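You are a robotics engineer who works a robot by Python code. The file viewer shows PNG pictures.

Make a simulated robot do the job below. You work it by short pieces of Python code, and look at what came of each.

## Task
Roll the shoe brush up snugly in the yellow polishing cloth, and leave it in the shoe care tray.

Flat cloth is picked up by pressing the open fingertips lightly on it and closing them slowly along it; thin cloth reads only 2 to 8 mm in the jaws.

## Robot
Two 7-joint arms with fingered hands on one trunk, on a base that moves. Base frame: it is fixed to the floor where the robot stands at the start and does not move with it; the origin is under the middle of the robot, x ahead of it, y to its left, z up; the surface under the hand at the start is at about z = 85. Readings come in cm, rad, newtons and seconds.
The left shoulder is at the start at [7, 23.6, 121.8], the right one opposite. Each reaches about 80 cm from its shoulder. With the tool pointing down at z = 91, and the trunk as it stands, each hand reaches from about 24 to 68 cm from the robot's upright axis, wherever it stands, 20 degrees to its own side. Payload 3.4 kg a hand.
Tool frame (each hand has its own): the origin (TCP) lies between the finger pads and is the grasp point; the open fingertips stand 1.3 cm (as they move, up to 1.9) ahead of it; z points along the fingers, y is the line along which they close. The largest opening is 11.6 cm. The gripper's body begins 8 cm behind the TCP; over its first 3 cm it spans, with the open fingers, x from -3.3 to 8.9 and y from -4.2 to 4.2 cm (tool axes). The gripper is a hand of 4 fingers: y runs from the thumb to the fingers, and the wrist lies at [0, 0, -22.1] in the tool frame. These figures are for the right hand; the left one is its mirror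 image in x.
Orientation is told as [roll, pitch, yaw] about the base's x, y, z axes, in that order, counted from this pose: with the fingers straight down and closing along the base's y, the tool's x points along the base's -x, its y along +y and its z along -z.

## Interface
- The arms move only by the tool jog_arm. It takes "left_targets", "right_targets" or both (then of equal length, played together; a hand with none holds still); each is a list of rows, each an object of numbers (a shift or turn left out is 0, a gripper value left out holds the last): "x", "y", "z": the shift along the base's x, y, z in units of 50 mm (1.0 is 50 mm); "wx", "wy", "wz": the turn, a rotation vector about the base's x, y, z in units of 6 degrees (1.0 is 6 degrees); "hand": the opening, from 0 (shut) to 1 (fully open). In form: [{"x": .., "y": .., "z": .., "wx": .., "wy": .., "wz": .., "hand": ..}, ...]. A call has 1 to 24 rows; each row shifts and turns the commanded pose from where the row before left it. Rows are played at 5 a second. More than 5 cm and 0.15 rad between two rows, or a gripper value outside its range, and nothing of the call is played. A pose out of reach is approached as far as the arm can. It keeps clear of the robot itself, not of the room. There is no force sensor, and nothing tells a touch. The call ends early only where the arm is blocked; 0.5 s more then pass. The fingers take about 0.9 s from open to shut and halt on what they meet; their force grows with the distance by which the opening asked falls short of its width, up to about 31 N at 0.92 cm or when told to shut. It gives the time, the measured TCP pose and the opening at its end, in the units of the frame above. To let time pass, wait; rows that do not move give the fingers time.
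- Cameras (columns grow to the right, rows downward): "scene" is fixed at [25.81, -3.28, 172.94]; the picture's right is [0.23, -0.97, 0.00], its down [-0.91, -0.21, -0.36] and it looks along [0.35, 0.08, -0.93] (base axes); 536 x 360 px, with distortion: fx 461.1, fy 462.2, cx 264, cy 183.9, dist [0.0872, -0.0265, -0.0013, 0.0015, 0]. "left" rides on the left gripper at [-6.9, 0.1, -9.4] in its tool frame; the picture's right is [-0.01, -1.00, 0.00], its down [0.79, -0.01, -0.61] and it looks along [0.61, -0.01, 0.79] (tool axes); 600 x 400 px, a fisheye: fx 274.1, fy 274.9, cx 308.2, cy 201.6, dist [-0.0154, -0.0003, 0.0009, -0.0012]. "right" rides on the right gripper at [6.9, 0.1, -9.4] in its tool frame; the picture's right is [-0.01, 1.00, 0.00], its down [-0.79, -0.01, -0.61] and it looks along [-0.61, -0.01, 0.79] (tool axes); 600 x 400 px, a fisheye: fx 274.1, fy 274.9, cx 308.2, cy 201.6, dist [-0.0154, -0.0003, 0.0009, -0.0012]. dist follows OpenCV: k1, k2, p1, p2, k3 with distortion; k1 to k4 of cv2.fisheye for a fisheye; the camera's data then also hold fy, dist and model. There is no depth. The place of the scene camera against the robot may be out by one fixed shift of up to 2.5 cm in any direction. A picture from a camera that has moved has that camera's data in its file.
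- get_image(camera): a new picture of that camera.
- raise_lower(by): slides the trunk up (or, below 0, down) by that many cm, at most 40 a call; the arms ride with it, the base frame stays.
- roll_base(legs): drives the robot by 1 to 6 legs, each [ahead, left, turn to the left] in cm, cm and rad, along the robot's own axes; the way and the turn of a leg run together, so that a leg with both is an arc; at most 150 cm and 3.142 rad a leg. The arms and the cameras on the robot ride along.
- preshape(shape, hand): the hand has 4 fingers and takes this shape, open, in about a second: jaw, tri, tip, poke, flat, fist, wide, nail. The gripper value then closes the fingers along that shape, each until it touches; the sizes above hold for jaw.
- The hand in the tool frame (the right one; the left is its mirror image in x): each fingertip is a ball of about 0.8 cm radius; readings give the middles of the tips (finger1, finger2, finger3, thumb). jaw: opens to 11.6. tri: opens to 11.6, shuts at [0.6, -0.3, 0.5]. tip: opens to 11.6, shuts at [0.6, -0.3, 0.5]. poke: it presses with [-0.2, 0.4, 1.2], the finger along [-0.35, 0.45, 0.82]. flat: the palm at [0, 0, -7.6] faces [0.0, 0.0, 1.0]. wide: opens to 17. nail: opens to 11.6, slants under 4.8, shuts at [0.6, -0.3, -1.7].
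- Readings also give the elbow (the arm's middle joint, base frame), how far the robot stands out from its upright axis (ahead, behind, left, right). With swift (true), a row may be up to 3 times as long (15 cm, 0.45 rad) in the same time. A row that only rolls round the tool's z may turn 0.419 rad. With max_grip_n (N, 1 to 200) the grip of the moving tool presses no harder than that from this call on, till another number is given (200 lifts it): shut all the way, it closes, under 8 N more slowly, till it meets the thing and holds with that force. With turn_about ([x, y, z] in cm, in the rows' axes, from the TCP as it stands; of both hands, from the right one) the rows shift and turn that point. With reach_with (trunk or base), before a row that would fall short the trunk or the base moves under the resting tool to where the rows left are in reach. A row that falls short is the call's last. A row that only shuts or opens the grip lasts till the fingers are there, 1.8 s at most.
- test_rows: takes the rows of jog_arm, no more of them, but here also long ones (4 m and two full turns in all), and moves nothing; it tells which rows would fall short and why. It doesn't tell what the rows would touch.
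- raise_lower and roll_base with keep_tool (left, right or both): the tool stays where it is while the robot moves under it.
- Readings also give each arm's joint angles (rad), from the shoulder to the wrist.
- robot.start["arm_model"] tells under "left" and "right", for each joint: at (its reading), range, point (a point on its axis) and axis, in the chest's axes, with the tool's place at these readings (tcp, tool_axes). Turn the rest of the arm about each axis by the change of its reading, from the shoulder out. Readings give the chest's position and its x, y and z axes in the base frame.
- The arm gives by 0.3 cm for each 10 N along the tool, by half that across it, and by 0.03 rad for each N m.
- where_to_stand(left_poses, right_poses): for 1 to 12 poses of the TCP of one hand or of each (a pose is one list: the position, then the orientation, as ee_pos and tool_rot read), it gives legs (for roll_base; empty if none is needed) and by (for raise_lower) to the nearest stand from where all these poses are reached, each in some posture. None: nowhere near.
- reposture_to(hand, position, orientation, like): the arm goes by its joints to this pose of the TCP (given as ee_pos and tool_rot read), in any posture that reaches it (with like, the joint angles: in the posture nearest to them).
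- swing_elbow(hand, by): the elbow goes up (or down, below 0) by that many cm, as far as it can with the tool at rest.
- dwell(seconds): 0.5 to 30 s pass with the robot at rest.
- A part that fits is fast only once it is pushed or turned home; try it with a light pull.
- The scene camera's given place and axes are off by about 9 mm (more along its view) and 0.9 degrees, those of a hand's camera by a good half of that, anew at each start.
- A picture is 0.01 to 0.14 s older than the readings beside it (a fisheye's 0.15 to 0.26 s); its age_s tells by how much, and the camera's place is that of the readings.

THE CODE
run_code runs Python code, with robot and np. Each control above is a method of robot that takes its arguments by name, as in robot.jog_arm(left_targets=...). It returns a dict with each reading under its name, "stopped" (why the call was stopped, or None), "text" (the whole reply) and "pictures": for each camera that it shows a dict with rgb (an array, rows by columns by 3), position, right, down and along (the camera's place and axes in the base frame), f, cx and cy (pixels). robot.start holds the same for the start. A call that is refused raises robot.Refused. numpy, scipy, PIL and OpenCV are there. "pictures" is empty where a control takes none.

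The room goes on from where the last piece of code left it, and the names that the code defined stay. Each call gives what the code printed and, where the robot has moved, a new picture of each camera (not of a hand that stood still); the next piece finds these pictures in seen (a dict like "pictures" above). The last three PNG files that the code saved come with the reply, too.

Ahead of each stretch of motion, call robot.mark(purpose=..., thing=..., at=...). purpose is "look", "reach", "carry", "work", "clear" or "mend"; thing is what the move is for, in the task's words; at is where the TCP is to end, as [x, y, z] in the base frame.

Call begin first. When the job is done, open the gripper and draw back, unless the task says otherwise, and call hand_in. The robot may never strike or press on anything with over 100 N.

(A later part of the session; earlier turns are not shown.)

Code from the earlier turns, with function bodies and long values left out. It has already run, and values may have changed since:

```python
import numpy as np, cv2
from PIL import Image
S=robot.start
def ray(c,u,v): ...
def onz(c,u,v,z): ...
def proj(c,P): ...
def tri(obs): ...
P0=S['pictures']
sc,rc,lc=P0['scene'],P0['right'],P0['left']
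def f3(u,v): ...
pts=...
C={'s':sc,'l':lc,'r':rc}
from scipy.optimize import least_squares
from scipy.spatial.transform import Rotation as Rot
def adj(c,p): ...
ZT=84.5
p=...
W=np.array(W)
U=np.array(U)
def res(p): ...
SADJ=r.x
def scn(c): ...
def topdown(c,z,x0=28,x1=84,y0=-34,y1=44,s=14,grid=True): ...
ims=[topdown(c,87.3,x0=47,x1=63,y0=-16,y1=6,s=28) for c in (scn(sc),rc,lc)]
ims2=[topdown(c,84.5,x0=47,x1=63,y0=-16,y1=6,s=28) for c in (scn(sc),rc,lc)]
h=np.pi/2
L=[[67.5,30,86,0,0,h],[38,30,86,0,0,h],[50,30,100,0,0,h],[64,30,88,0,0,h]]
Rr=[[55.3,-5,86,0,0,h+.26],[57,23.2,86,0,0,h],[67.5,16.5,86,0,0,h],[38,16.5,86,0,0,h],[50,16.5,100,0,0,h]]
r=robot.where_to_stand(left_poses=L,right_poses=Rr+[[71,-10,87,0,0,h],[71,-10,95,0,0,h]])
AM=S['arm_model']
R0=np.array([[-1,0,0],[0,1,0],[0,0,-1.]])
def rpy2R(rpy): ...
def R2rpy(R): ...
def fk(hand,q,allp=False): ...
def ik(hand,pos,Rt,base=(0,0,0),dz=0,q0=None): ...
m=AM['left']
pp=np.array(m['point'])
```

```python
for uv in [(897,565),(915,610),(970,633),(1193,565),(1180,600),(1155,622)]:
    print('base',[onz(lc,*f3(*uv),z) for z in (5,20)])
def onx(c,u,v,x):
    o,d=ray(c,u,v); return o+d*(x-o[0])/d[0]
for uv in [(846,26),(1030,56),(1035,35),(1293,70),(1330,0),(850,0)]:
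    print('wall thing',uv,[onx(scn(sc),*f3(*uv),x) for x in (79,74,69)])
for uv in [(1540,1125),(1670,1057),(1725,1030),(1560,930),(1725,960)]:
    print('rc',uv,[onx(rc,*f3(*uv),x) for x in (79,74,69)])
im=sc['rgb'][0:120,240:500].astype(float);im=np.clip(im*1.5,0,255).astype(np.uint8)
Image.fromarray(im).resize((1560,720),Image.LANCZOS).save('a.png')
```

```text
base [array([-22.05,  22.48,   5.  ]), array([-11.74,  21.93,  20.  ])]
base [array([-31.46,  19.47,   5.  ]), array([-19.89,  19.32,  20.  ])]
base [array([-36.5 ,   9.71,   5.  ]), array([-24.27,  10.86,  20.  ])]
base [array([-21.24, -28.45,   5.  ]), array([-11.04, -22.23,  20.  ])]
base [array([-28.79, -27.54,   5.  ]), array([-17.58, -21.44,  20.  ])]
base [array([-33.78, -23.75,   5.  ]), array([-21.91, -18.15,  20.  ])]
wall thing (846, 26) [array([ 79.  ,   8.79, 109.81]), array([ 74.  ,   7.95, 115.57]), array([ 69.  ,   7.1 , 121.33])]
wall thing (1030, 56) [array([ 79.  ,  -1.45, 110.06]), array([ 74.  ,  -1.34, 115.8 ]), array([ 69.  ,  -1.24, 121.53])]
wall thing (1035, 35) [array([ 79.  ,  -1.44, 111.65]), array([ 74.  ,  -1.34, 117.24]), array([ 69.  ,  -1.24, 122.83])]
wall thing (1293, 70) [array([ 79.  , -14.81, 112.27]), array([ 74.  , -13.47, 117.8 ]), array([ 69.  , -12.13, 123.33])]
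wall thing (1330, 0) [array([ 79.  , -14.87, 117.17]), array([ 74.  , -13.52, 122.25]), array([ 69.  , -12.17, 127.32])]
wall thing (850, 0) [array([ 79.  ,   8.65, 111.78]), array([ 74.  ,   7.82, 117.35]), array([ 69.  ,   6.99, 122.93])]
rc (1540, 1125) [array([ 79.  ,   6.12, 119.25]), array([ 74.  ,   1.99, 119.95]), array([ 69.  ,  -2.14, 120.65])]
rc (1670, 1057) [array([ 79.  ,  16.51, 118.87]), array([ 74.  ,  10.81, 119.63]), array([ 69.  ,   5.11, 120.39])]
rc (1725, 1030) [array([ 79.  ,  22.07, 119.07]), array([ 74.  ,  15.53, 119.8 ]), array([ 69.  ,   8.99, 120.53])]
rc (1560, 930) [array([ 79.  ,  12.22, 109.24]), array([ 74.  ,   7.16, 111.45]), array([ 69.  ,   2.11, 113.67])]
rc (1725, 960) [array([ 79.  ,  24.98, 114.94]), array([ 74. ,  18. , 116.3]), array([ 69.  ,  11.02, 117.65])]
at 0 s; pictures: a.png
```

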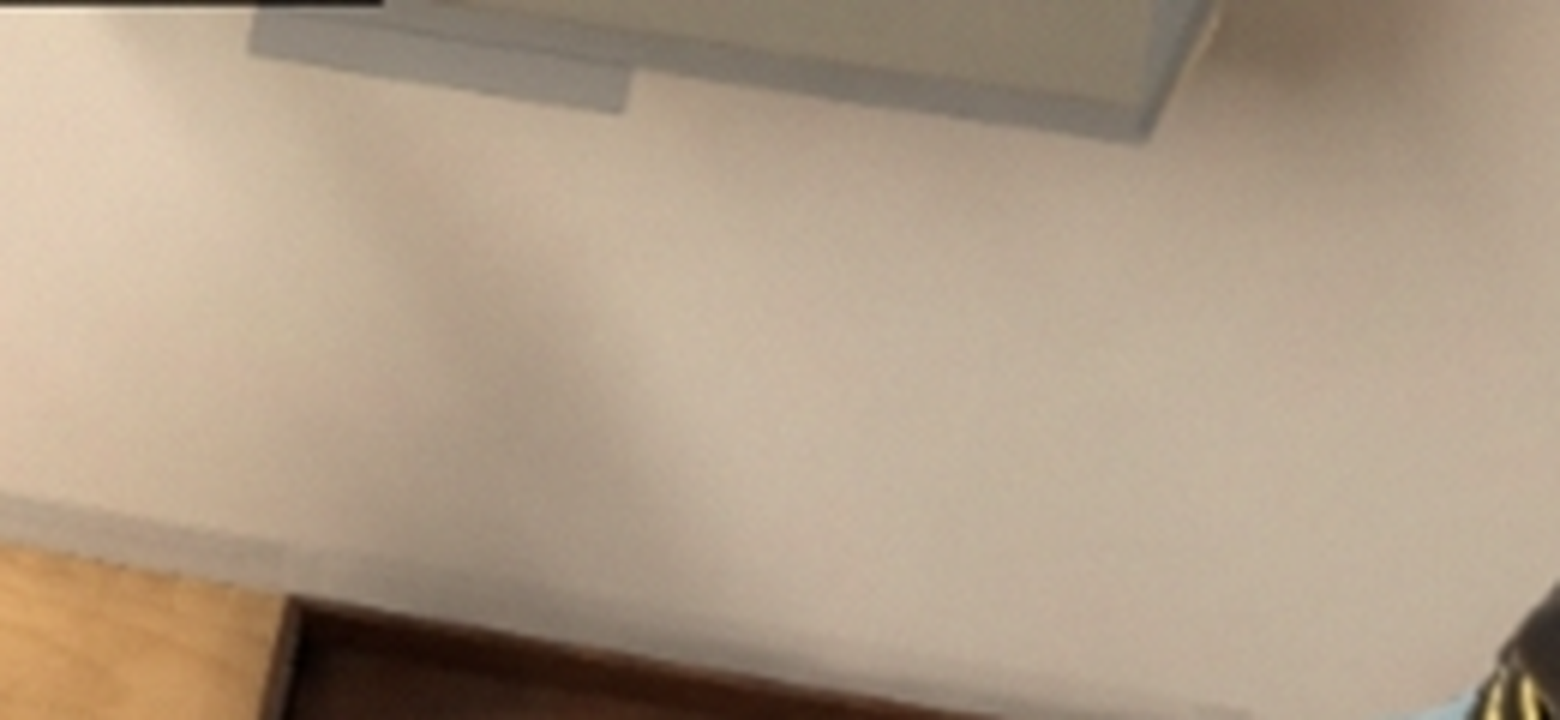

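```python
from scipy.spatial.transform import Slerp
from scipy.interpolate import PchipInterpolator
CMD={hd:dict(p=np.array(S[hd+'_ee_pos'],float),R=rpy2R(S[hd+'_tool_rot']),g=1.0) for hd in('left','right')}
def ori(yaw=90,tilt=0,side=0):
    # tilt>0: fingers point toward +x (wrist leans back toward the robot)
    return Rot.from_euler('x',side,degrees=True).as_matrix()@Rot.from_euler('y',-tilt,degrees=True).as_matrix()@Rot.from_euler('z',yaw,degrees=True).as_matrix()@R0
def path(hd,wps,ease=False):
    # wps: (row index, pos, R, grip); smooth through the waypoints
    c=CMD[hd];T=[0];P=[c['p']];Rs=[c['R']];G=[c['g']]
    for t,p,R,g in wps:
        T.append(t);P.append(P[-1] if p is None else np.array(p,float));Rs.append(Rs[-1] if R is None else R);G.append(G[-1] if g is None else g)
    ts=np.arange(1,T[-1]+1)
    Pp=PchipInterpolator(T,np.array(P))(ts) if len(T)>2 else np.array([P[0]+(P[1]-P[0])*t/T[1] for t in ts])
    Rr_=Slerp(T,Rot.from_matrix(np.array(Rs)))(ts).as_matrix()
    Gg=np.interp(ts,T,G)
    return [(Pp[i],Rr_[i],float(Gg[i])) for i in range(len(ts))]
def torows(hd,poses):
    c=CMD[hd];p=c['p'];R=c['R'];g=c['g'];rows=[]
    for P,Rn,G in poses:
        d=(P-p)/5;w=np.degrees(Rot.from_matrix(Rn@R.T).as_rotvec())/6
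        row=dict(x=float(d[0]),y=float(d[1]),z=float(d[2]),wx=float(w[0]),wy=float(w[1]),wz=float(w[2]))
        if abs(G-g)>1e-6: row['hand']=float(np.clip(G,0,1))
        rows.append(row);p,R,g=P,Rn,G
    return rows
LAST=None
def show(r,hands=('left','right')):
    print('t',r['t'],'stopped',r['stopped'])
    for hd in hands:
        print(hd,'pos',r[hd+'_ee_pos'],'err',np.array(r[hd+'_ee_pos'])-CMD[hd]['p'],'rot',r[hd+'_tool_rot'],'gap',r[hd+'_finger_gap'],'\n   tips',r[hd+'_fingertips'],'q',r[hd+'_joint angles'])
def play(left=None,right=None,test=False,**kw):
    global LAST
    a={}
    if left is not None: a['left_targets']=torows('left',left)
    if right is not None: a['right_targets']=torows('right',right)
    if test:
        print(robot.test_rows(**a)['text']);return
    r=robot.jog_arm(**a,**kw);LAST=r
    for hd,ps in(('left',left),('right',right)):
        if ps is not None: CMD[hd]=dict(p=np.array(ps[-1][0]),R=ps[-1][1],g=ps[-1][2])
    if r['stopped']: print('STOPPED',r['text'])
    return r
def big(c,name,k=3,box=None,gain=1):
    im=c['rgb']
    if box: im=im[box[1]:box[3],box[0]:box[2]]
    im=np.clip(im.astype(float)*gain,0,255).astype(np.uint8)
    Image.fromarray(im).resize((int(im.shape[1]*k),int(im.shape[0]*k)),Image.LANCZOS).save(name)
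pr=path('right',[(14,[55,-5,94],ori(105),0.66)])
pl=path('left',[(14,[44,24,101],ori(83),0.45)])
play(pl,pr,test=True)
robot.mark(purpose='reach',thing='shoe brush',at=[55,-5,86.8])
r=play(pl,pr);show(r)
```

```text
every row is in reach
left fingertips at the last pose, as now bent (base frame): [[37.5, 26.7, 100.6], [37.0, 22.9, 100.6], [50.1, 21.3, 100.6], [50.6, 25.1, 100.6]]
right fingertips at the last pose, as now bent (base frame): [[49.0, -8.5, 93.5], [48.0, -4.8, 93.5], [60.8, -1.4, 93.6], [61.8, -5.1, 93.5]]
t 4.2 stopped None
left pos [43.96, 24.03, 100.96] err [-0.04  0.03 -0.04] rot [0.002, 0.0, 1.448] gap 5.2 
   tips [[-1.86, 3.38, 0.35], [1.82, 3.37, 0.36], [1.93, -3.42, 0.41], [-1.88, -3.34, 0.46]] q [1.442, 1.056, -1.375, 1.979, -1.597, 1.672, 0.792]
right pos [54.98, -4.8, 94.09] err [-0.02  0.2   0.09] rot [-0.003, 0.0, 1.829] gap 7.68 
   tips [[1.87, 4.63, 0.56], [-1.87, 4.53, 0.54], [-1.94, -4.56, 0.53], [1.96, -4.69, 0.45]] q [1.478, 0.244, -1.602, 1.168, -1.635, 1.48, 0.667]
at 4 s; pictures: scene, right, left
```

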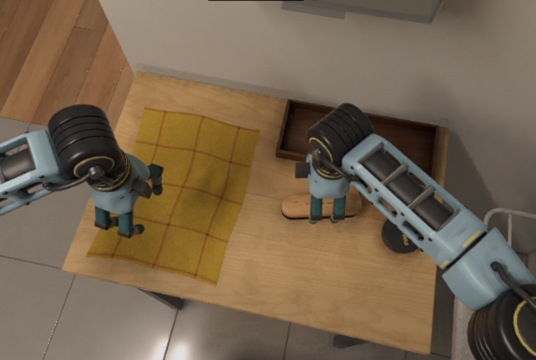

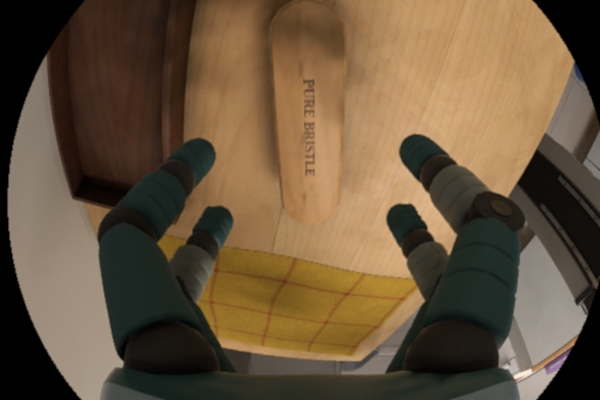

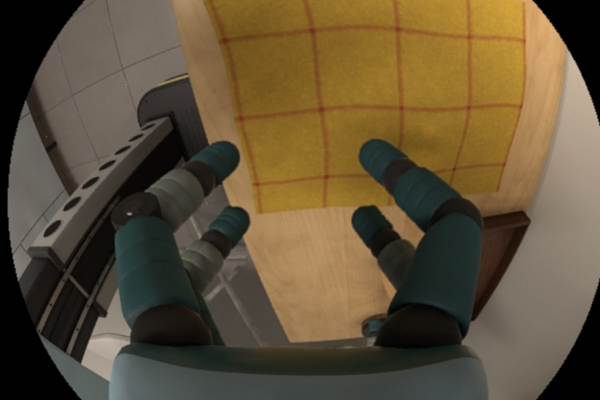

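```python
P1=dict(seen)
big(P1['right'],'a.png',3);big(P1['left'],'b.png',3)
ims=[topdown(c,87.3,x0=47,x1=63,y0=-16,y1=6,s=28) for c in (P1['right'],rc,lc)]
Image.fromarray(np.hstack(ims)).save('c.png')
```

```text
at 4 s; pictures: a.png, b.png, c.png
```

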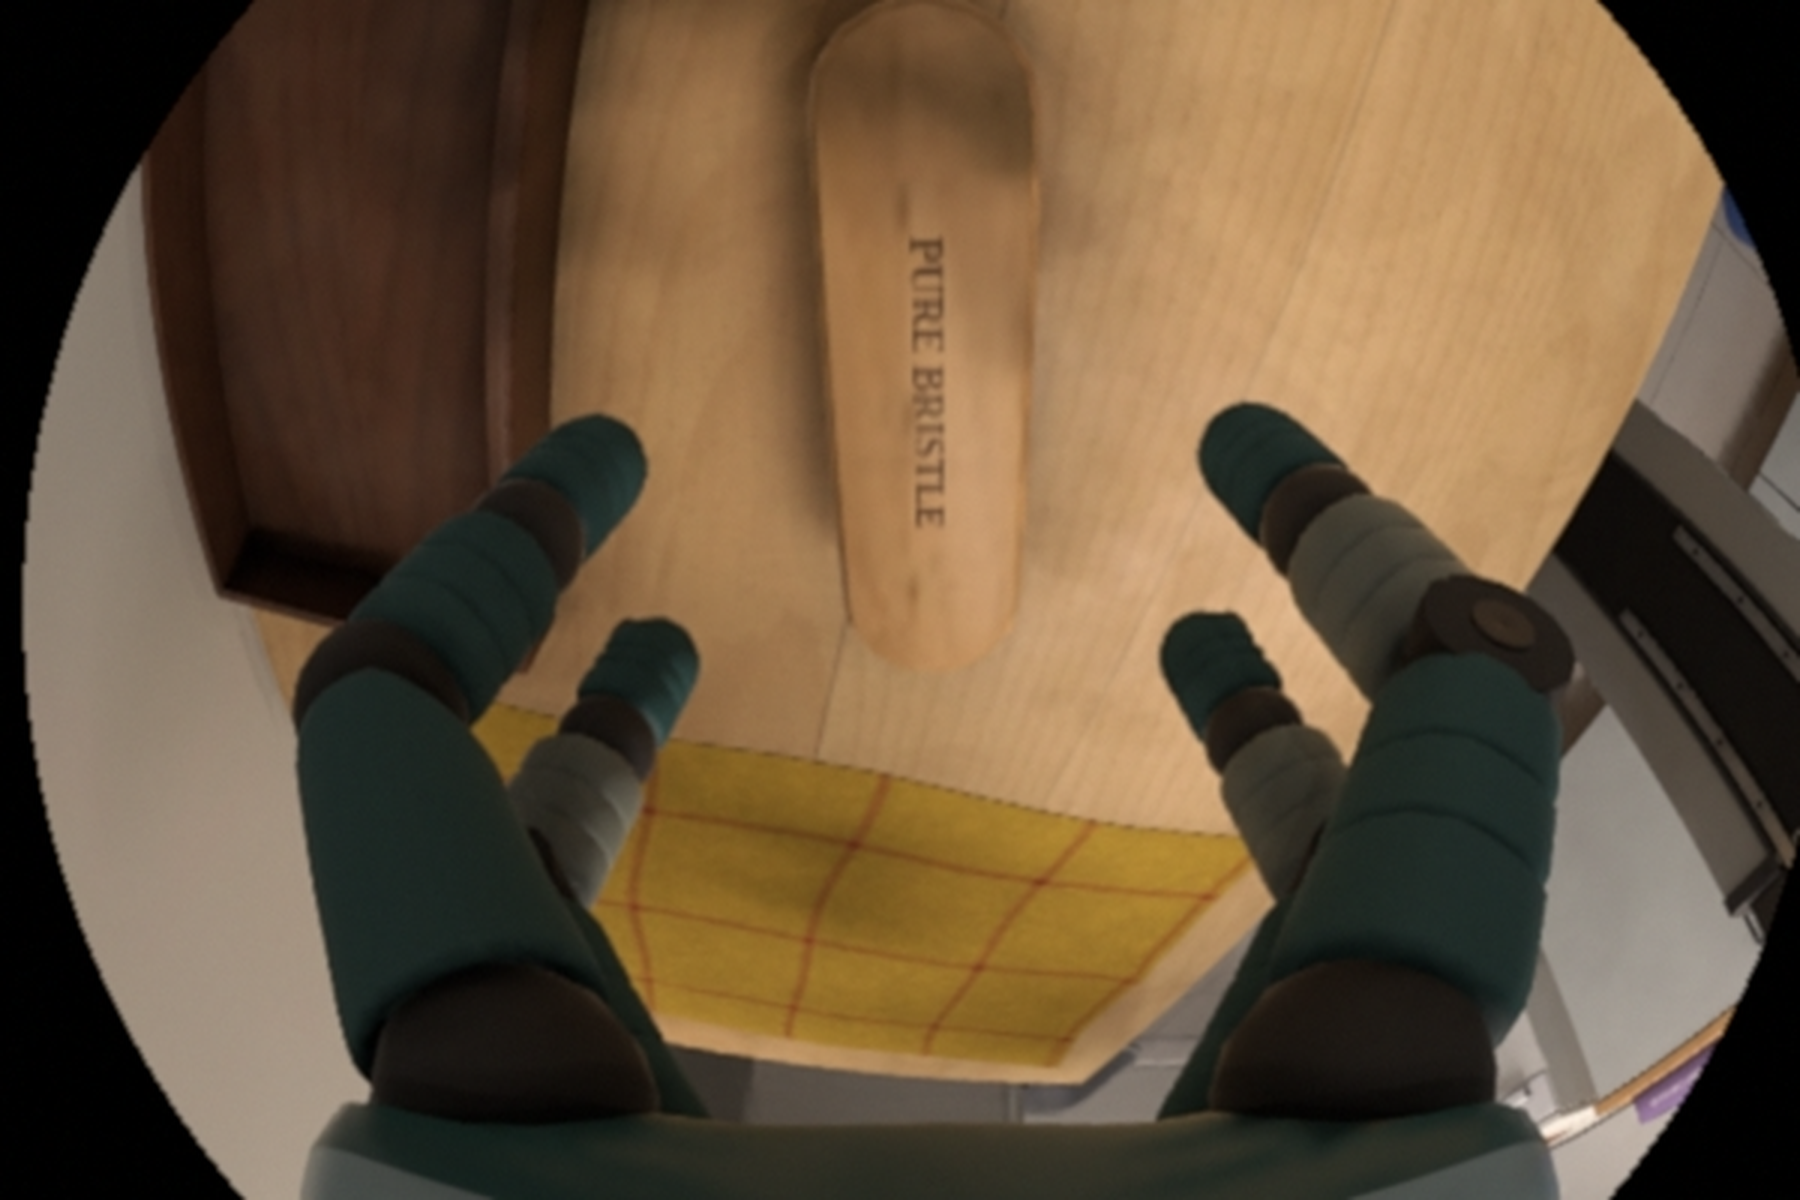

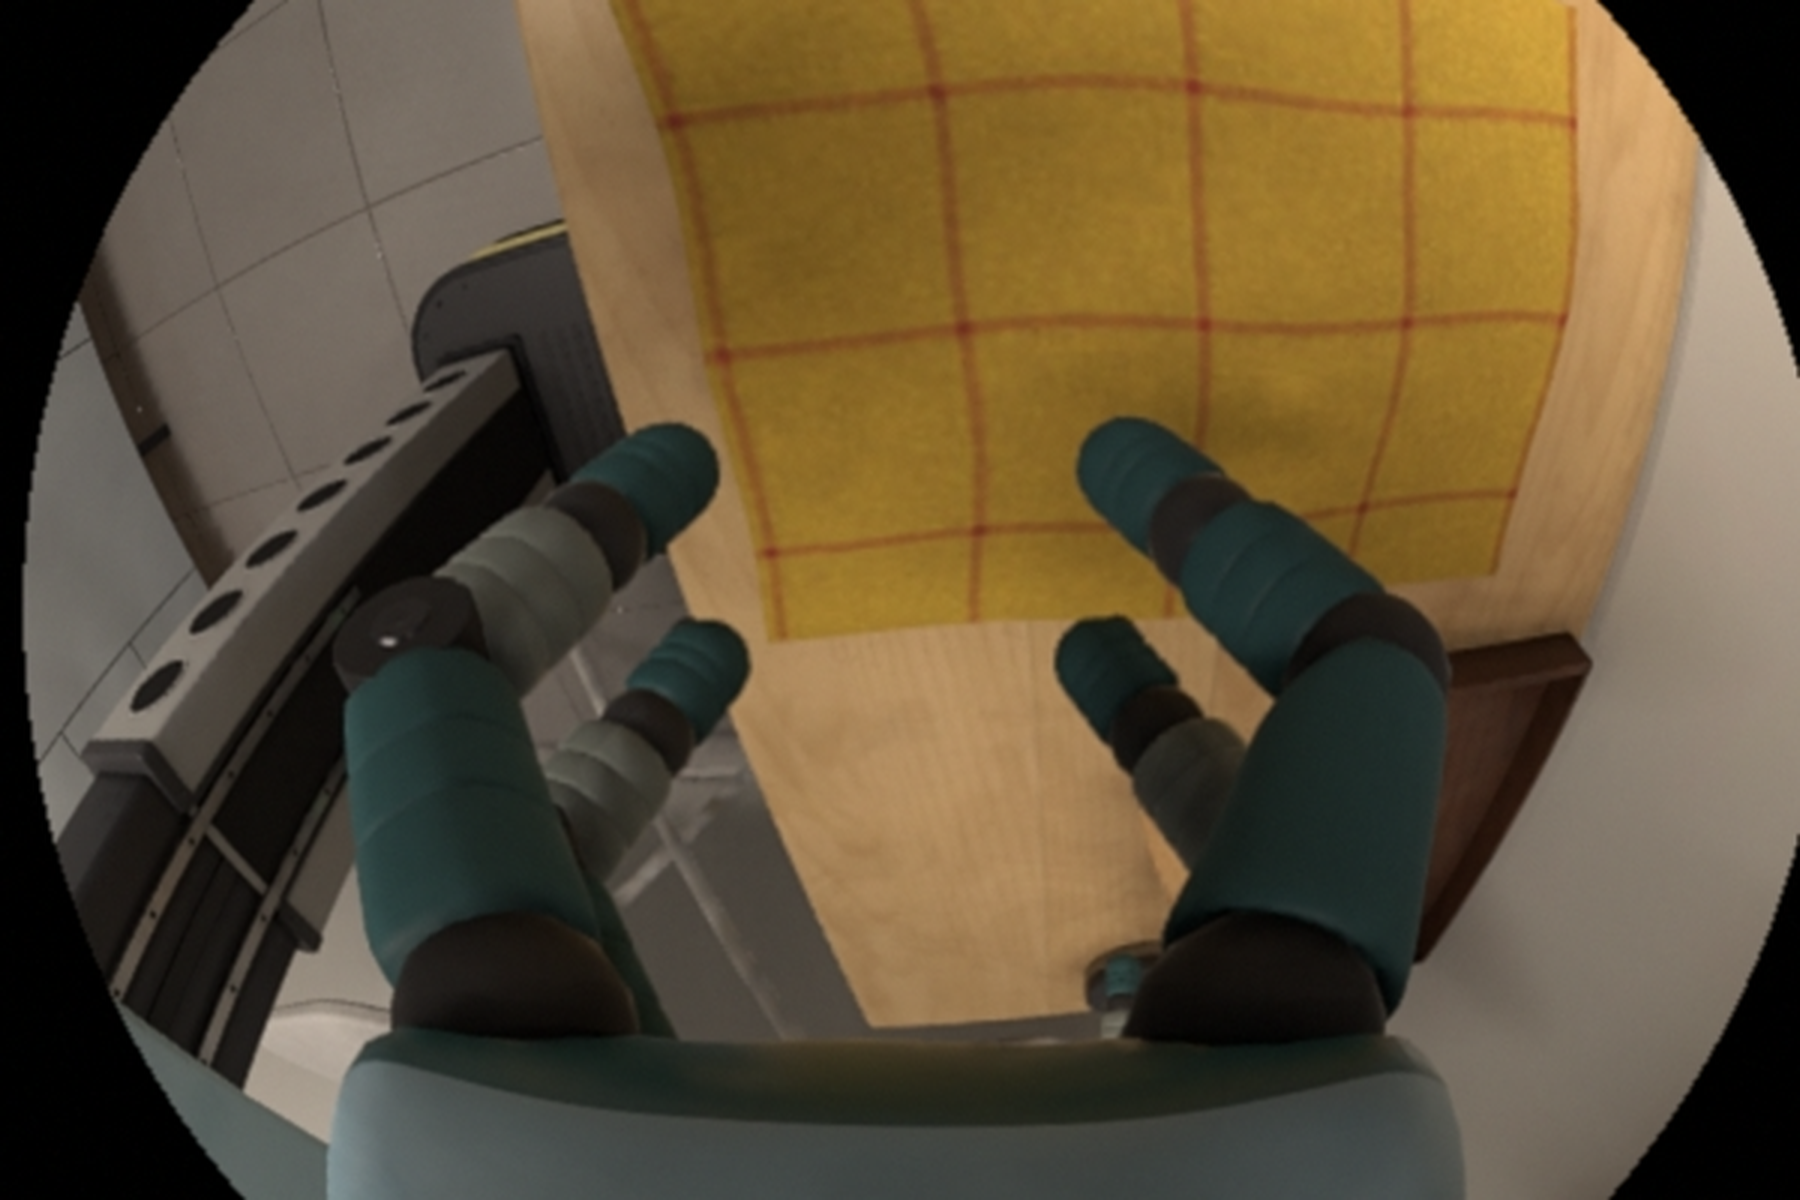

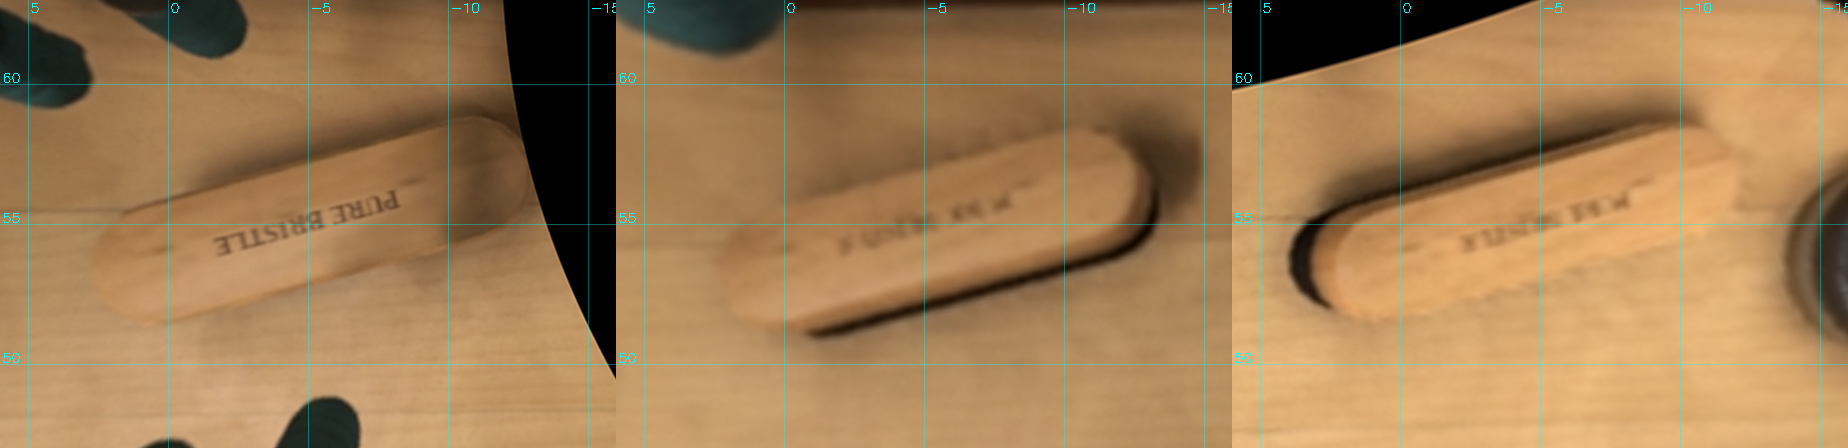

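```python
def adjc(c,p):
    # mount error given in the camera's own axes
    A=np.stack([c['right'],c['down'],c['along']],1)
    return adj(c,np.r_[A@p[:3],A@p[3:]])
OBS={ 'L0':(lc,'l',{'l0':(649,490),'c0':(816,487),'r0':(989,488),'l1':(633,329),'c1':(809,320),'r1':(997,323),'l2':(617,154),'c2':(813,130),'r2':(1021,142),'P':(1542,174),'E':(1436,176)}),
'R0':(rc,'r',{'r0':(1587,34),'r1':(1572,160),'r2':(1540,283),'r3':(1513,401),'r4':(1479,514),'c1':(1652,196),'c2':(1622,316),'c3':(1590,426),'c4':(1556,528),'P':(1207,298),'E':(1327,280)}),
'L1':(P1['left'],'l',{'l0':(675,121),'l1':(937,92),'l2':(1193,87),'l3':(1408,110),'l4':(1574,122),'c0':(722,356),'c1':(964,328),'c2':(1205,325),'c3':(1408,323),'c4':(1562,318),'r0':(768,553),'r1':(978,531),'r3':(1364,508),'r4':(1513,494)}),
'R1':(P1['right'],'r',{'r3':(649,811),'r2':(855,845),'r1':(1041,882),'r0':(1211,898),'c3':(636,906),'c2':(810,941),'c1':(979,968),'c0':(1133,981),'P':(926,238),'E':(930,526)})}
names=sorted({n for o in OBS.values() for n in o[2]})
x0=[]
for n in names:
    for c,k,d in OBS.values():
        if n in d: x0.append(onz(c,*f3(*d[n]),87.5 if n in 'PE' else 84.6)[:2]);break
x0=np.r_[np.zeros(12),84.6,87.6,np.ravel(x0)]
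def res(x):
    o=[]
    for c,k,d in OBS.values():
        cc=adjc(c,x[:6] if k=='l' else x[6:12])
        for n,uv in d.items():
            i=names.index(n);P=[x[14+2*i],x[15+2*i],x[13] if n in 'PE' else x[12]]
            o+=list((proj(cc,P)[0]-f3(*uv))/0.7)
    return np.r_[o,x[0:3]/.3,x[3:6]/.006,x[6:9]/.3,x[9:12]/.006]
r_=least_squares(res,x0);x=r_.x
cov=np.linalg.inv(r_.jac.T@r_.jac)
print('L',x[:3],np.degrees(x[3:6]),'R',x[6:9],np.degrees(x[9:12]),'zcloth',x[12],'zbrush',x[13],np.sqrt(np.diag(cov))[12:14],'rms',np.sqrt(np.mean(r_.fun**2)))
for i,n in enumerate(names): print(n,x[14+2*i:16+2*i],end='; ')
MADJ={'left':x[:6],'right':x[6:12]}
def cam(k,P=None):
    c=(P or seen)[k]
    return scn(c) if k=='scene' else adjc(c,MADJ[k])
# fingertips as a check
im=cv2.resize(P1['right']['rgb'],None,fx=3,fy=3,interpolation=cv2.INTER_CUBIC);im2=cv2.resize(P1['left']['rgb'],None,fx=3,fy=3,interpolation=cv2.INTER_CUBIC)
for hd,I in(('right',im),('left',im2)):
    Rt=rpy2R(LAST[hd+'_tool_rot']);T=np.array(LAST[hd+'_ee_pos'])+np.array(LAST[hd+'_fingertips'])@Rt.T
    for cc,col in((P1[hd],(255,0,0)),(cam(hd,P1),(0,255,0))):
        for t,uv in zip(T,proj(cc,T)):
            rad=0.8/np.linalg.norm(t-cc['position'])*274*3
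            cv2.circle(I,tuple(int(v) for v in (uv+.5)*3-.5),int(rad),col,1)
Image.fromarray(np.vstack([im[350:800,450:1400],im2[350:800,450:1400]])).save('a.png')
```

```text
L [ 0.29  0.04 -0.32] [0.08 0.12 0.66] R [ 0.11 -0.11  0.28] [-0.23 -0.16  0.35] zcloth 84.97580473875995 zbrush 88.34564474411252 [0.22 0.23] rms 0.4979341540331047
E [54.27 -2.37]; P [55.84 -8.34]; c0 [37.37 22.83]; c1 [45.47 22.65]; c2 [53.59 22.14]; c3 [61.68 22.1 ]; c4 [69.62 22.6 ]; l0 [37.53 30.93]; l1 [45.51 30.4 ]; l2 [53.32 30.2 ]; l3 [61.14 29.94]; l4 [69.12 30.66]; r0 [37.25 14.86]; r1 [45.23 14.81]; r2 [53.01 14.07]; r3 [60.89 14.3 ]; r4 [68.86 14.47];
at 4 s; pictures: a.png
```

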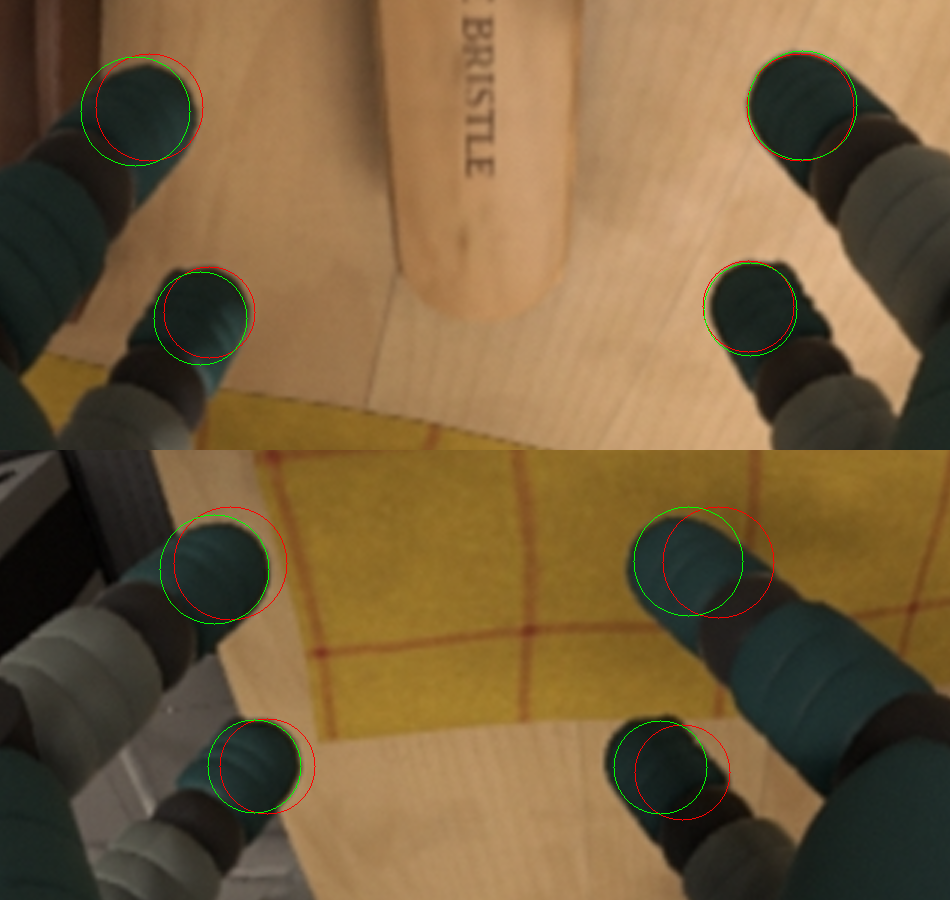

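```python
TIP={'right':[(592,467),(1252,454),(655,661),(1202,657)],'left':[(669,473),(1128,468),(707,663),(1098,662)]}
TO=[]
for hd in TIP:
    Rt=rpy2R(LAST[hd+'_tool_rot']);T=np.array(LAST[hd+'_ee_pos'])+np.array(LAST[hd+'_fingertips'])@Rt.T
    uv=proj(P1[hd],T)
    for t in TIP[hd]:
        t=np.array(f3(*t));i=np.argmin(np.linalg.norm(uv-t,axis=1));TO.append((hd,T[i],t))
def res2(x):
    o=[(proj(adjc(P1[hd],x[:6] if hd=='left' else x[6:12]),T)[0]-t)/1.5 for hd,T,t in TO]
    return np.r_[res(x),np.ravel(o)]
r_=least_squares(res2,x);x=r_.x;cov=np.linalg.inv(r_.jac.T@r_.jac)
print('L',x[:3],np.degrees(x[3:6]),'R',x[6:9],np.degrees(x[9:12]),'zcloth',x[12],'zbrush',x[13],np.sqrt(np.diag(cov))[12:14],'rms',np.sqrt(np.mean(r_.fun**2)))
GP={n:np.r_[x[14+2*i:16+2*i],x[13] if n in 'PE' else x[12]] for i,n in enumerate(names)}
print(GP)
MADJ={'left':x[:6].copy(),'right':x[6:12].copy()};ZC=x[12];ZB=x[13]
# refit the scene camera
so={'r0':(586,826),'r1':(622,704),'r2':(665,594),'r3':(693,485),'r4':(717,383),'c1':(507,673),'c2':(549,561),'l1':(390,648),'l0':(339,765),'c0':(461,795),'l2':(432,538),'c4':(610,350)}
W=[GP[n] for n in so];U=[f3(*so[n]) for n in so]
W.append((GP['P']+GP['E'])/2);U.append(f3(968,609))
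W.append(onz(adjc(rc,MADJ['right']),*f3(818,637),ZC-.2));U.append(f3(1343,380))
W=np.array(W);U=np.array(U)
rr=least_squares(lambda p:np.r_[((proj(adj(sc,p),W)-U)/.7).ravel(),p[:3]/2.0,p[3:]/0.012],np.zeros(6));SADJ=rr.x;print(SADJ[:3],np.degrees(SADJ[3:]),np.sqrt(np.mean(rr.fun**2)))
ims=[topdown(c,ZB-.1,x0=47,x1=63,y0=-16,y1=6,s=28) for c in (cam('right',P1),cam('right',P0),cam('left',P0))]
Image.fromarray(np.hstack(ims)).save('c.png')
Image.fromarray(topdown(cam('left',P1),ZC,x0=30,x1=80,y0=0,y1=42,s=20)).save('b.png')
Image.fromarray(topdown(cam('scene',P1),ZC,x0=30,x1=80,y0=0,y1=42,s=20)).save('a.png')
```

```text
L [ 0.41  0.01 -0.63] [-0.16 -0.1   0.61] R [ 0.06 -0.1   0.16] [-0.35 -0.13  0.41] zcloth 85.1046624465586 zbrush 88.46085556137048 [0.07 0.1 ] rms 0.5434281545935168
{'E': array([54.32, -2.4 , 88.46]), 'P': array([55.88, -8.37, 88.46]), 'c0': array([37.35, 22.89, 85.1 ]), 'c1': array([45.49, 22.69, 85.1 ]), 'c2': array([53.64, 22.18, 85.1 ]), 'c3': array([61.74, 22.15, 85.1 ]), 'c4': array([69.68, 22.65, 85.1 ]), 'l0': array([37.53, 31.04, 85.1 ]), 'l1': array([45.55, 30.5 , 85.1 ]), 'l2': array([53.39, 30.27, 85.1 ]), 'l3': array([61.2 , 30.02, 85.1 ]), 'l4': array([69.16, 30.72, 85.1 ]), 'r0': array([37.24, 14.88, 85.1 ]), 'r1': array([45.26, 14.82, 85.1 ]), 'r2': array([53.06, 14.07, 85.1 ]), 'r3': array([60.95, 14.31, 85.1 ]), 'r4': array([68.92, 14.49, 85.1 ])}
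[-0.62  1.88 -1.46] [ 0.37 -0.09 -0.66] 0.8252158721143313
at 4 s; pictures: c.png, b.png, a.png
```

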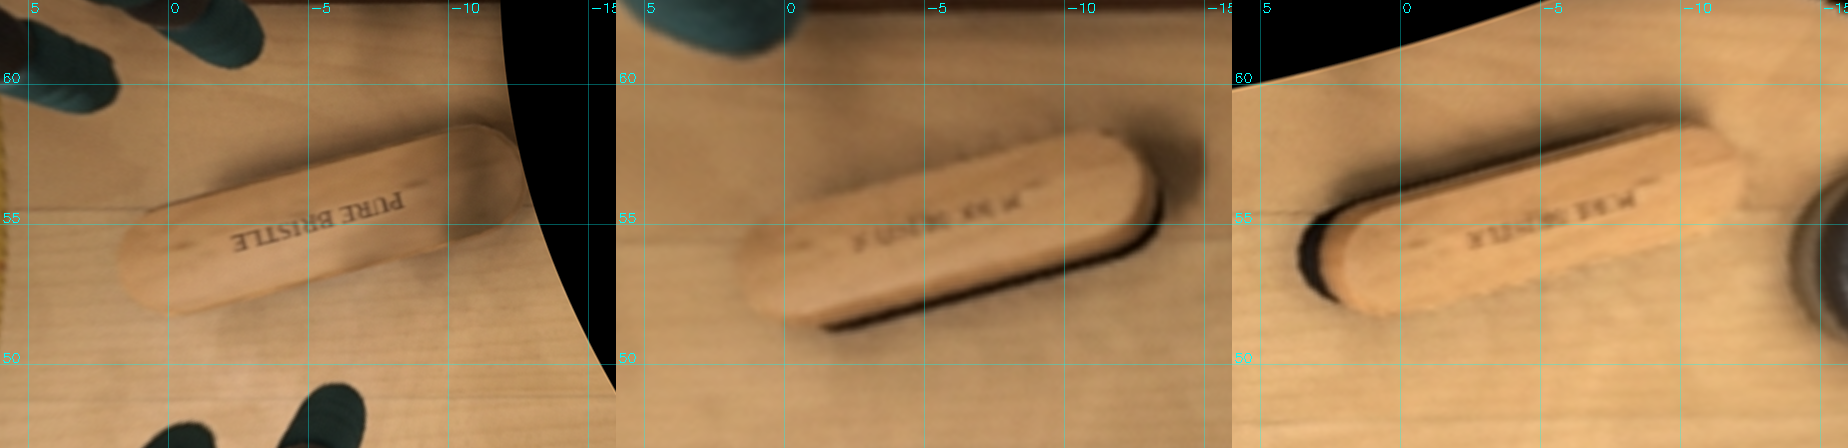

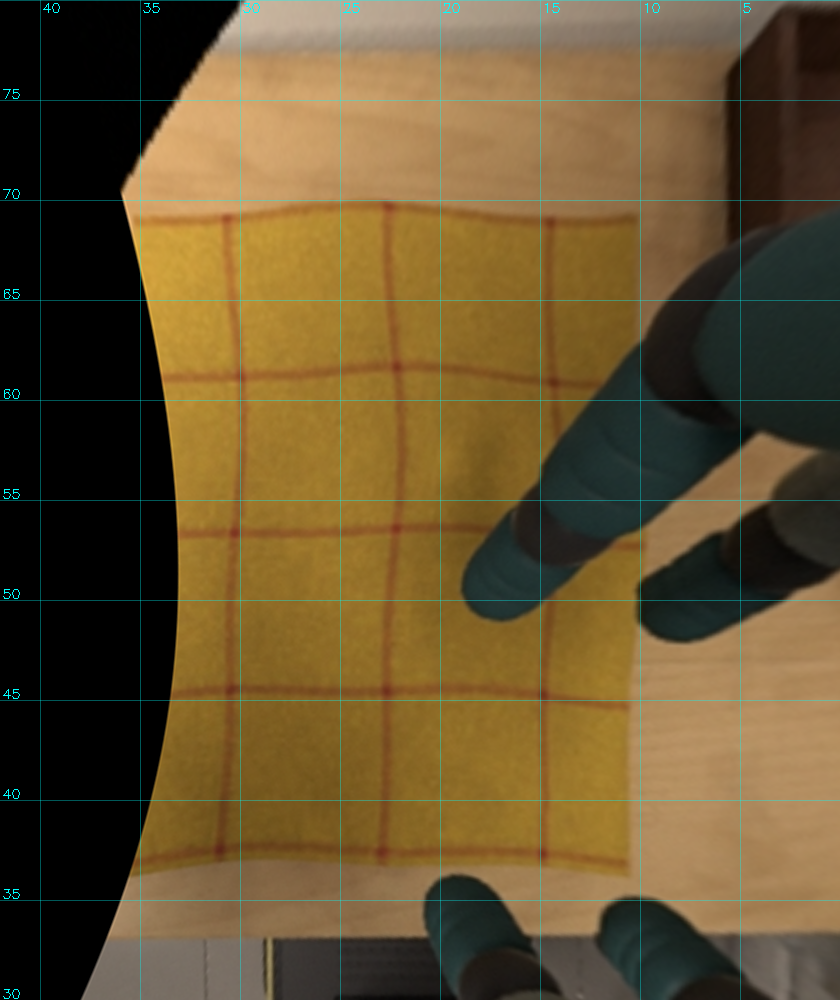

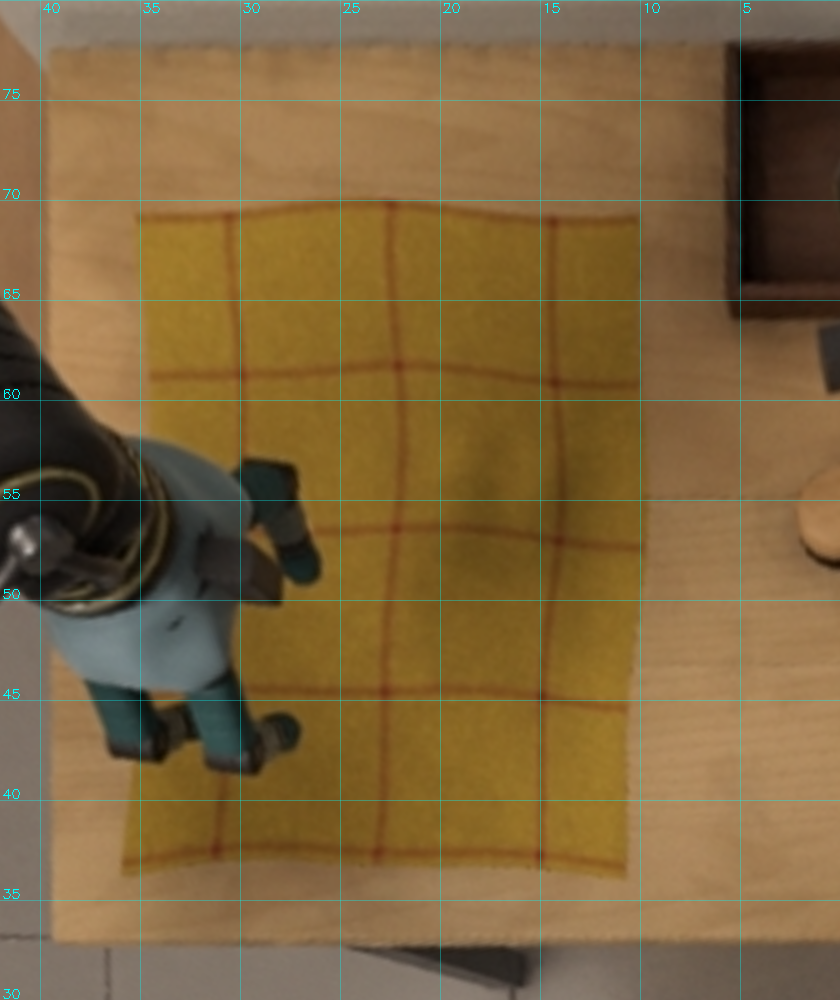

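```python
r=play(right=path('right',[(5,[55.15,-5.45,87.8],ori(104.7),0.55),(6,None,None,None),(7,None,None,0.0)]),max_grip_n=12);show(r,['right'])
if 3.3<r['right_finger_gap']<4.5:
    robot.mark(purpose='carry',thing='shoe brush',at=[56,22.6,88])
    r=play(right=path('right',[(3,[54.5,-5,91.5],ori(102),None),(8,[47.7,2.9,92.5],ori(83.1),None)]));show(r,['right'])
```

```text
t 7.0 stopped None
right pos [55.12, -5.27, 87.77] err [-0.03  0.18 -0.03] rot [0.0, -0.003, 1.832] gap 3.86 
   tips [[1.92, 2.73, 0.58], [-1.9, 2.66, 0.43], [-1.88, -2.7, 0.44], [1.91, -2.73, 0.38]] q [1.377, 0.216, -1.649, 1.087, -1.686, 1.374, 0.628]
t 9.3 stopped None
right pos [47.71, 2.91, 92.56] err [0.01 0.01 0.06] rot [0.001, 0.001, 1.45] gap 3.9 
   tips [[1.92, 2.73, 0.58], [-1.9, 2.66, 0.43], [-1.88, -2.7, 0.44], [1.91, -2.73, 0.38]] q [1.44, 0.138, -1.618, 1.346, -1.684, 1.48, 1.339]
at 9 s; pictures: scene, right
```

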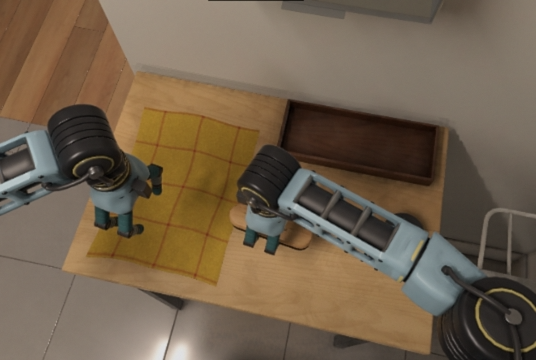

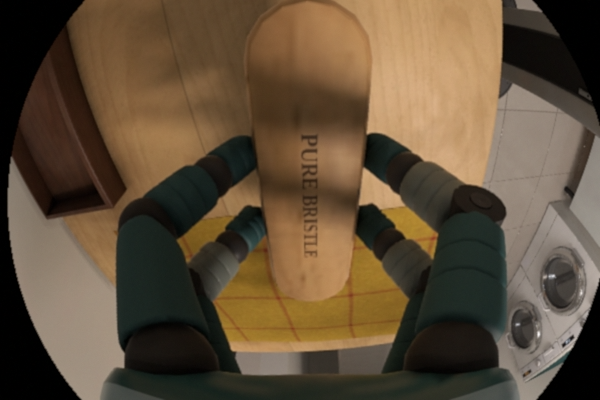

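```python
P2=dict(seen)
b0=np.array(LAST['robot x, y, heading'])
r=robot.roll_base(legs=[[9.8,13.4,0.12]]);LAST=r
print(r['text'])
for hd in CMD:
    CMD[hd]['p']=np.array(r[hd+'_ee_pos'],float);CMD[hd]['R']=rpy2R(r[hd+'_tool_rot'])
```

```text
t: 11.2
left_ee_pos: [49.85, 42.8, 100.75]
left_tool_rot: [0.002, 0.002, 1.567]
left_finger_gap: 5.2
left_shape: jaw
left_fingertips: [[-1.86, 3.38, 0.35], [1.82, 3.37, 0.36], [1.93, -3.42, 0.41], [-1.88, -3.34, 0.46]]
left_joint angles: [1.442, 1.056, -1.377, 1.977, -1.597, 1.672, 0.791]
left_elbow: [26.61, 62.34, 120.27]
right_ee_pos: [56.16, 22.39, 92.48]
right_tool_rot: [0.005, 0.003, 1.569]
right_finger_gap: 3.9
right_shape: jaw
right_fingertips: [[1.92, 2.73, 0.58], [-1.9, 2.66, 0.43], [-1.88, -2.7, 0.44], [1.91, -2.73, 0.38]]
right_joint angles: [1.44, 0.136, -1.618, 1.344, -1.682, 1.48, 1.337]
right_elbow: [45.77, -6.34, 118.14]
trunk travel left (down, up): [-72.4, 21.6]
robot x, y, heading: [9.2, 13.73, 0.12]
stands out: [54.2, 26.3, 53.1, 30.3]
chest position: [9.51, 14.04, 121.73]
chest axes: [[0.993, 0.1182, -0.0038], [-0.1182, 0.993, -0.0025], [0.0035, 0.0029, 1.0]]
at 11 s; pictures: scene, right, left
```

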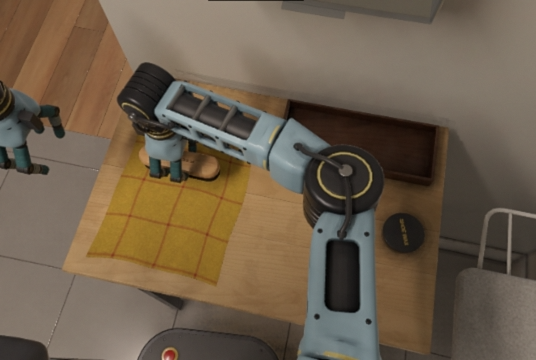

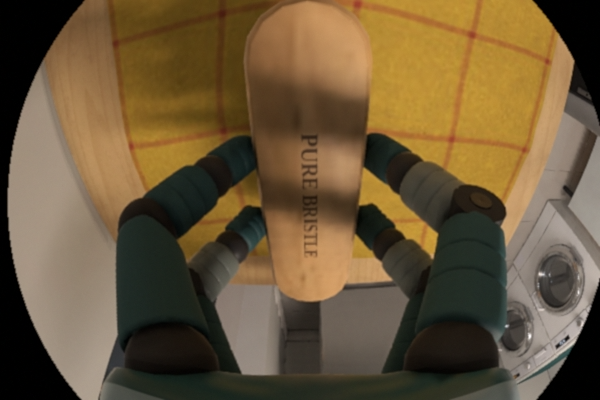

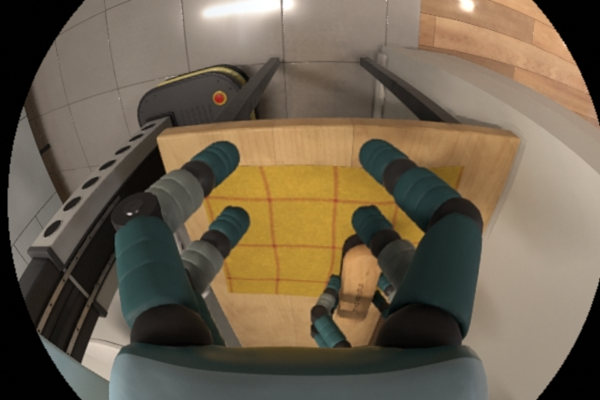

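```python
def overlay(k,Pts,name,P=None,kk=3,box=None,gain=1.0):
    c=cam(k,P);im=cv2.resize(np.clip(c['rgb']*gain,0,255).astype(np.uint8),None,fx=kk,fy=kk,interpolation=cv2.INTER_CUBIC)
    for uv in proj(c,Pts):
        cv2.circle(im,tuple(int(v) for v in (uv+.5)*kk-.5),4,(0,255,255),1)
    if box: im=im[box[1]*kk:box[3]*kk,box[0]*kk:box[2]*kk]
    Image.fromarray(im).save(name)
G=np.array([v for n,v in GP.items() if n not in 'PE'])
overlay('right',G,'a.png');overlay('left',G,'b.png',box=(100,0,560,380))
c=cam('right');zt=LAST['right_ee_pos'][2]+(88.46-87.77)
print(onz(c,*f3(926,404),zt),onz(c,*f3(931,774),zt))
```

```text
[56.12 19.3  93.17] [56.16 25.59 93.17]
at 11 s; pictures: a.png, b.png
```

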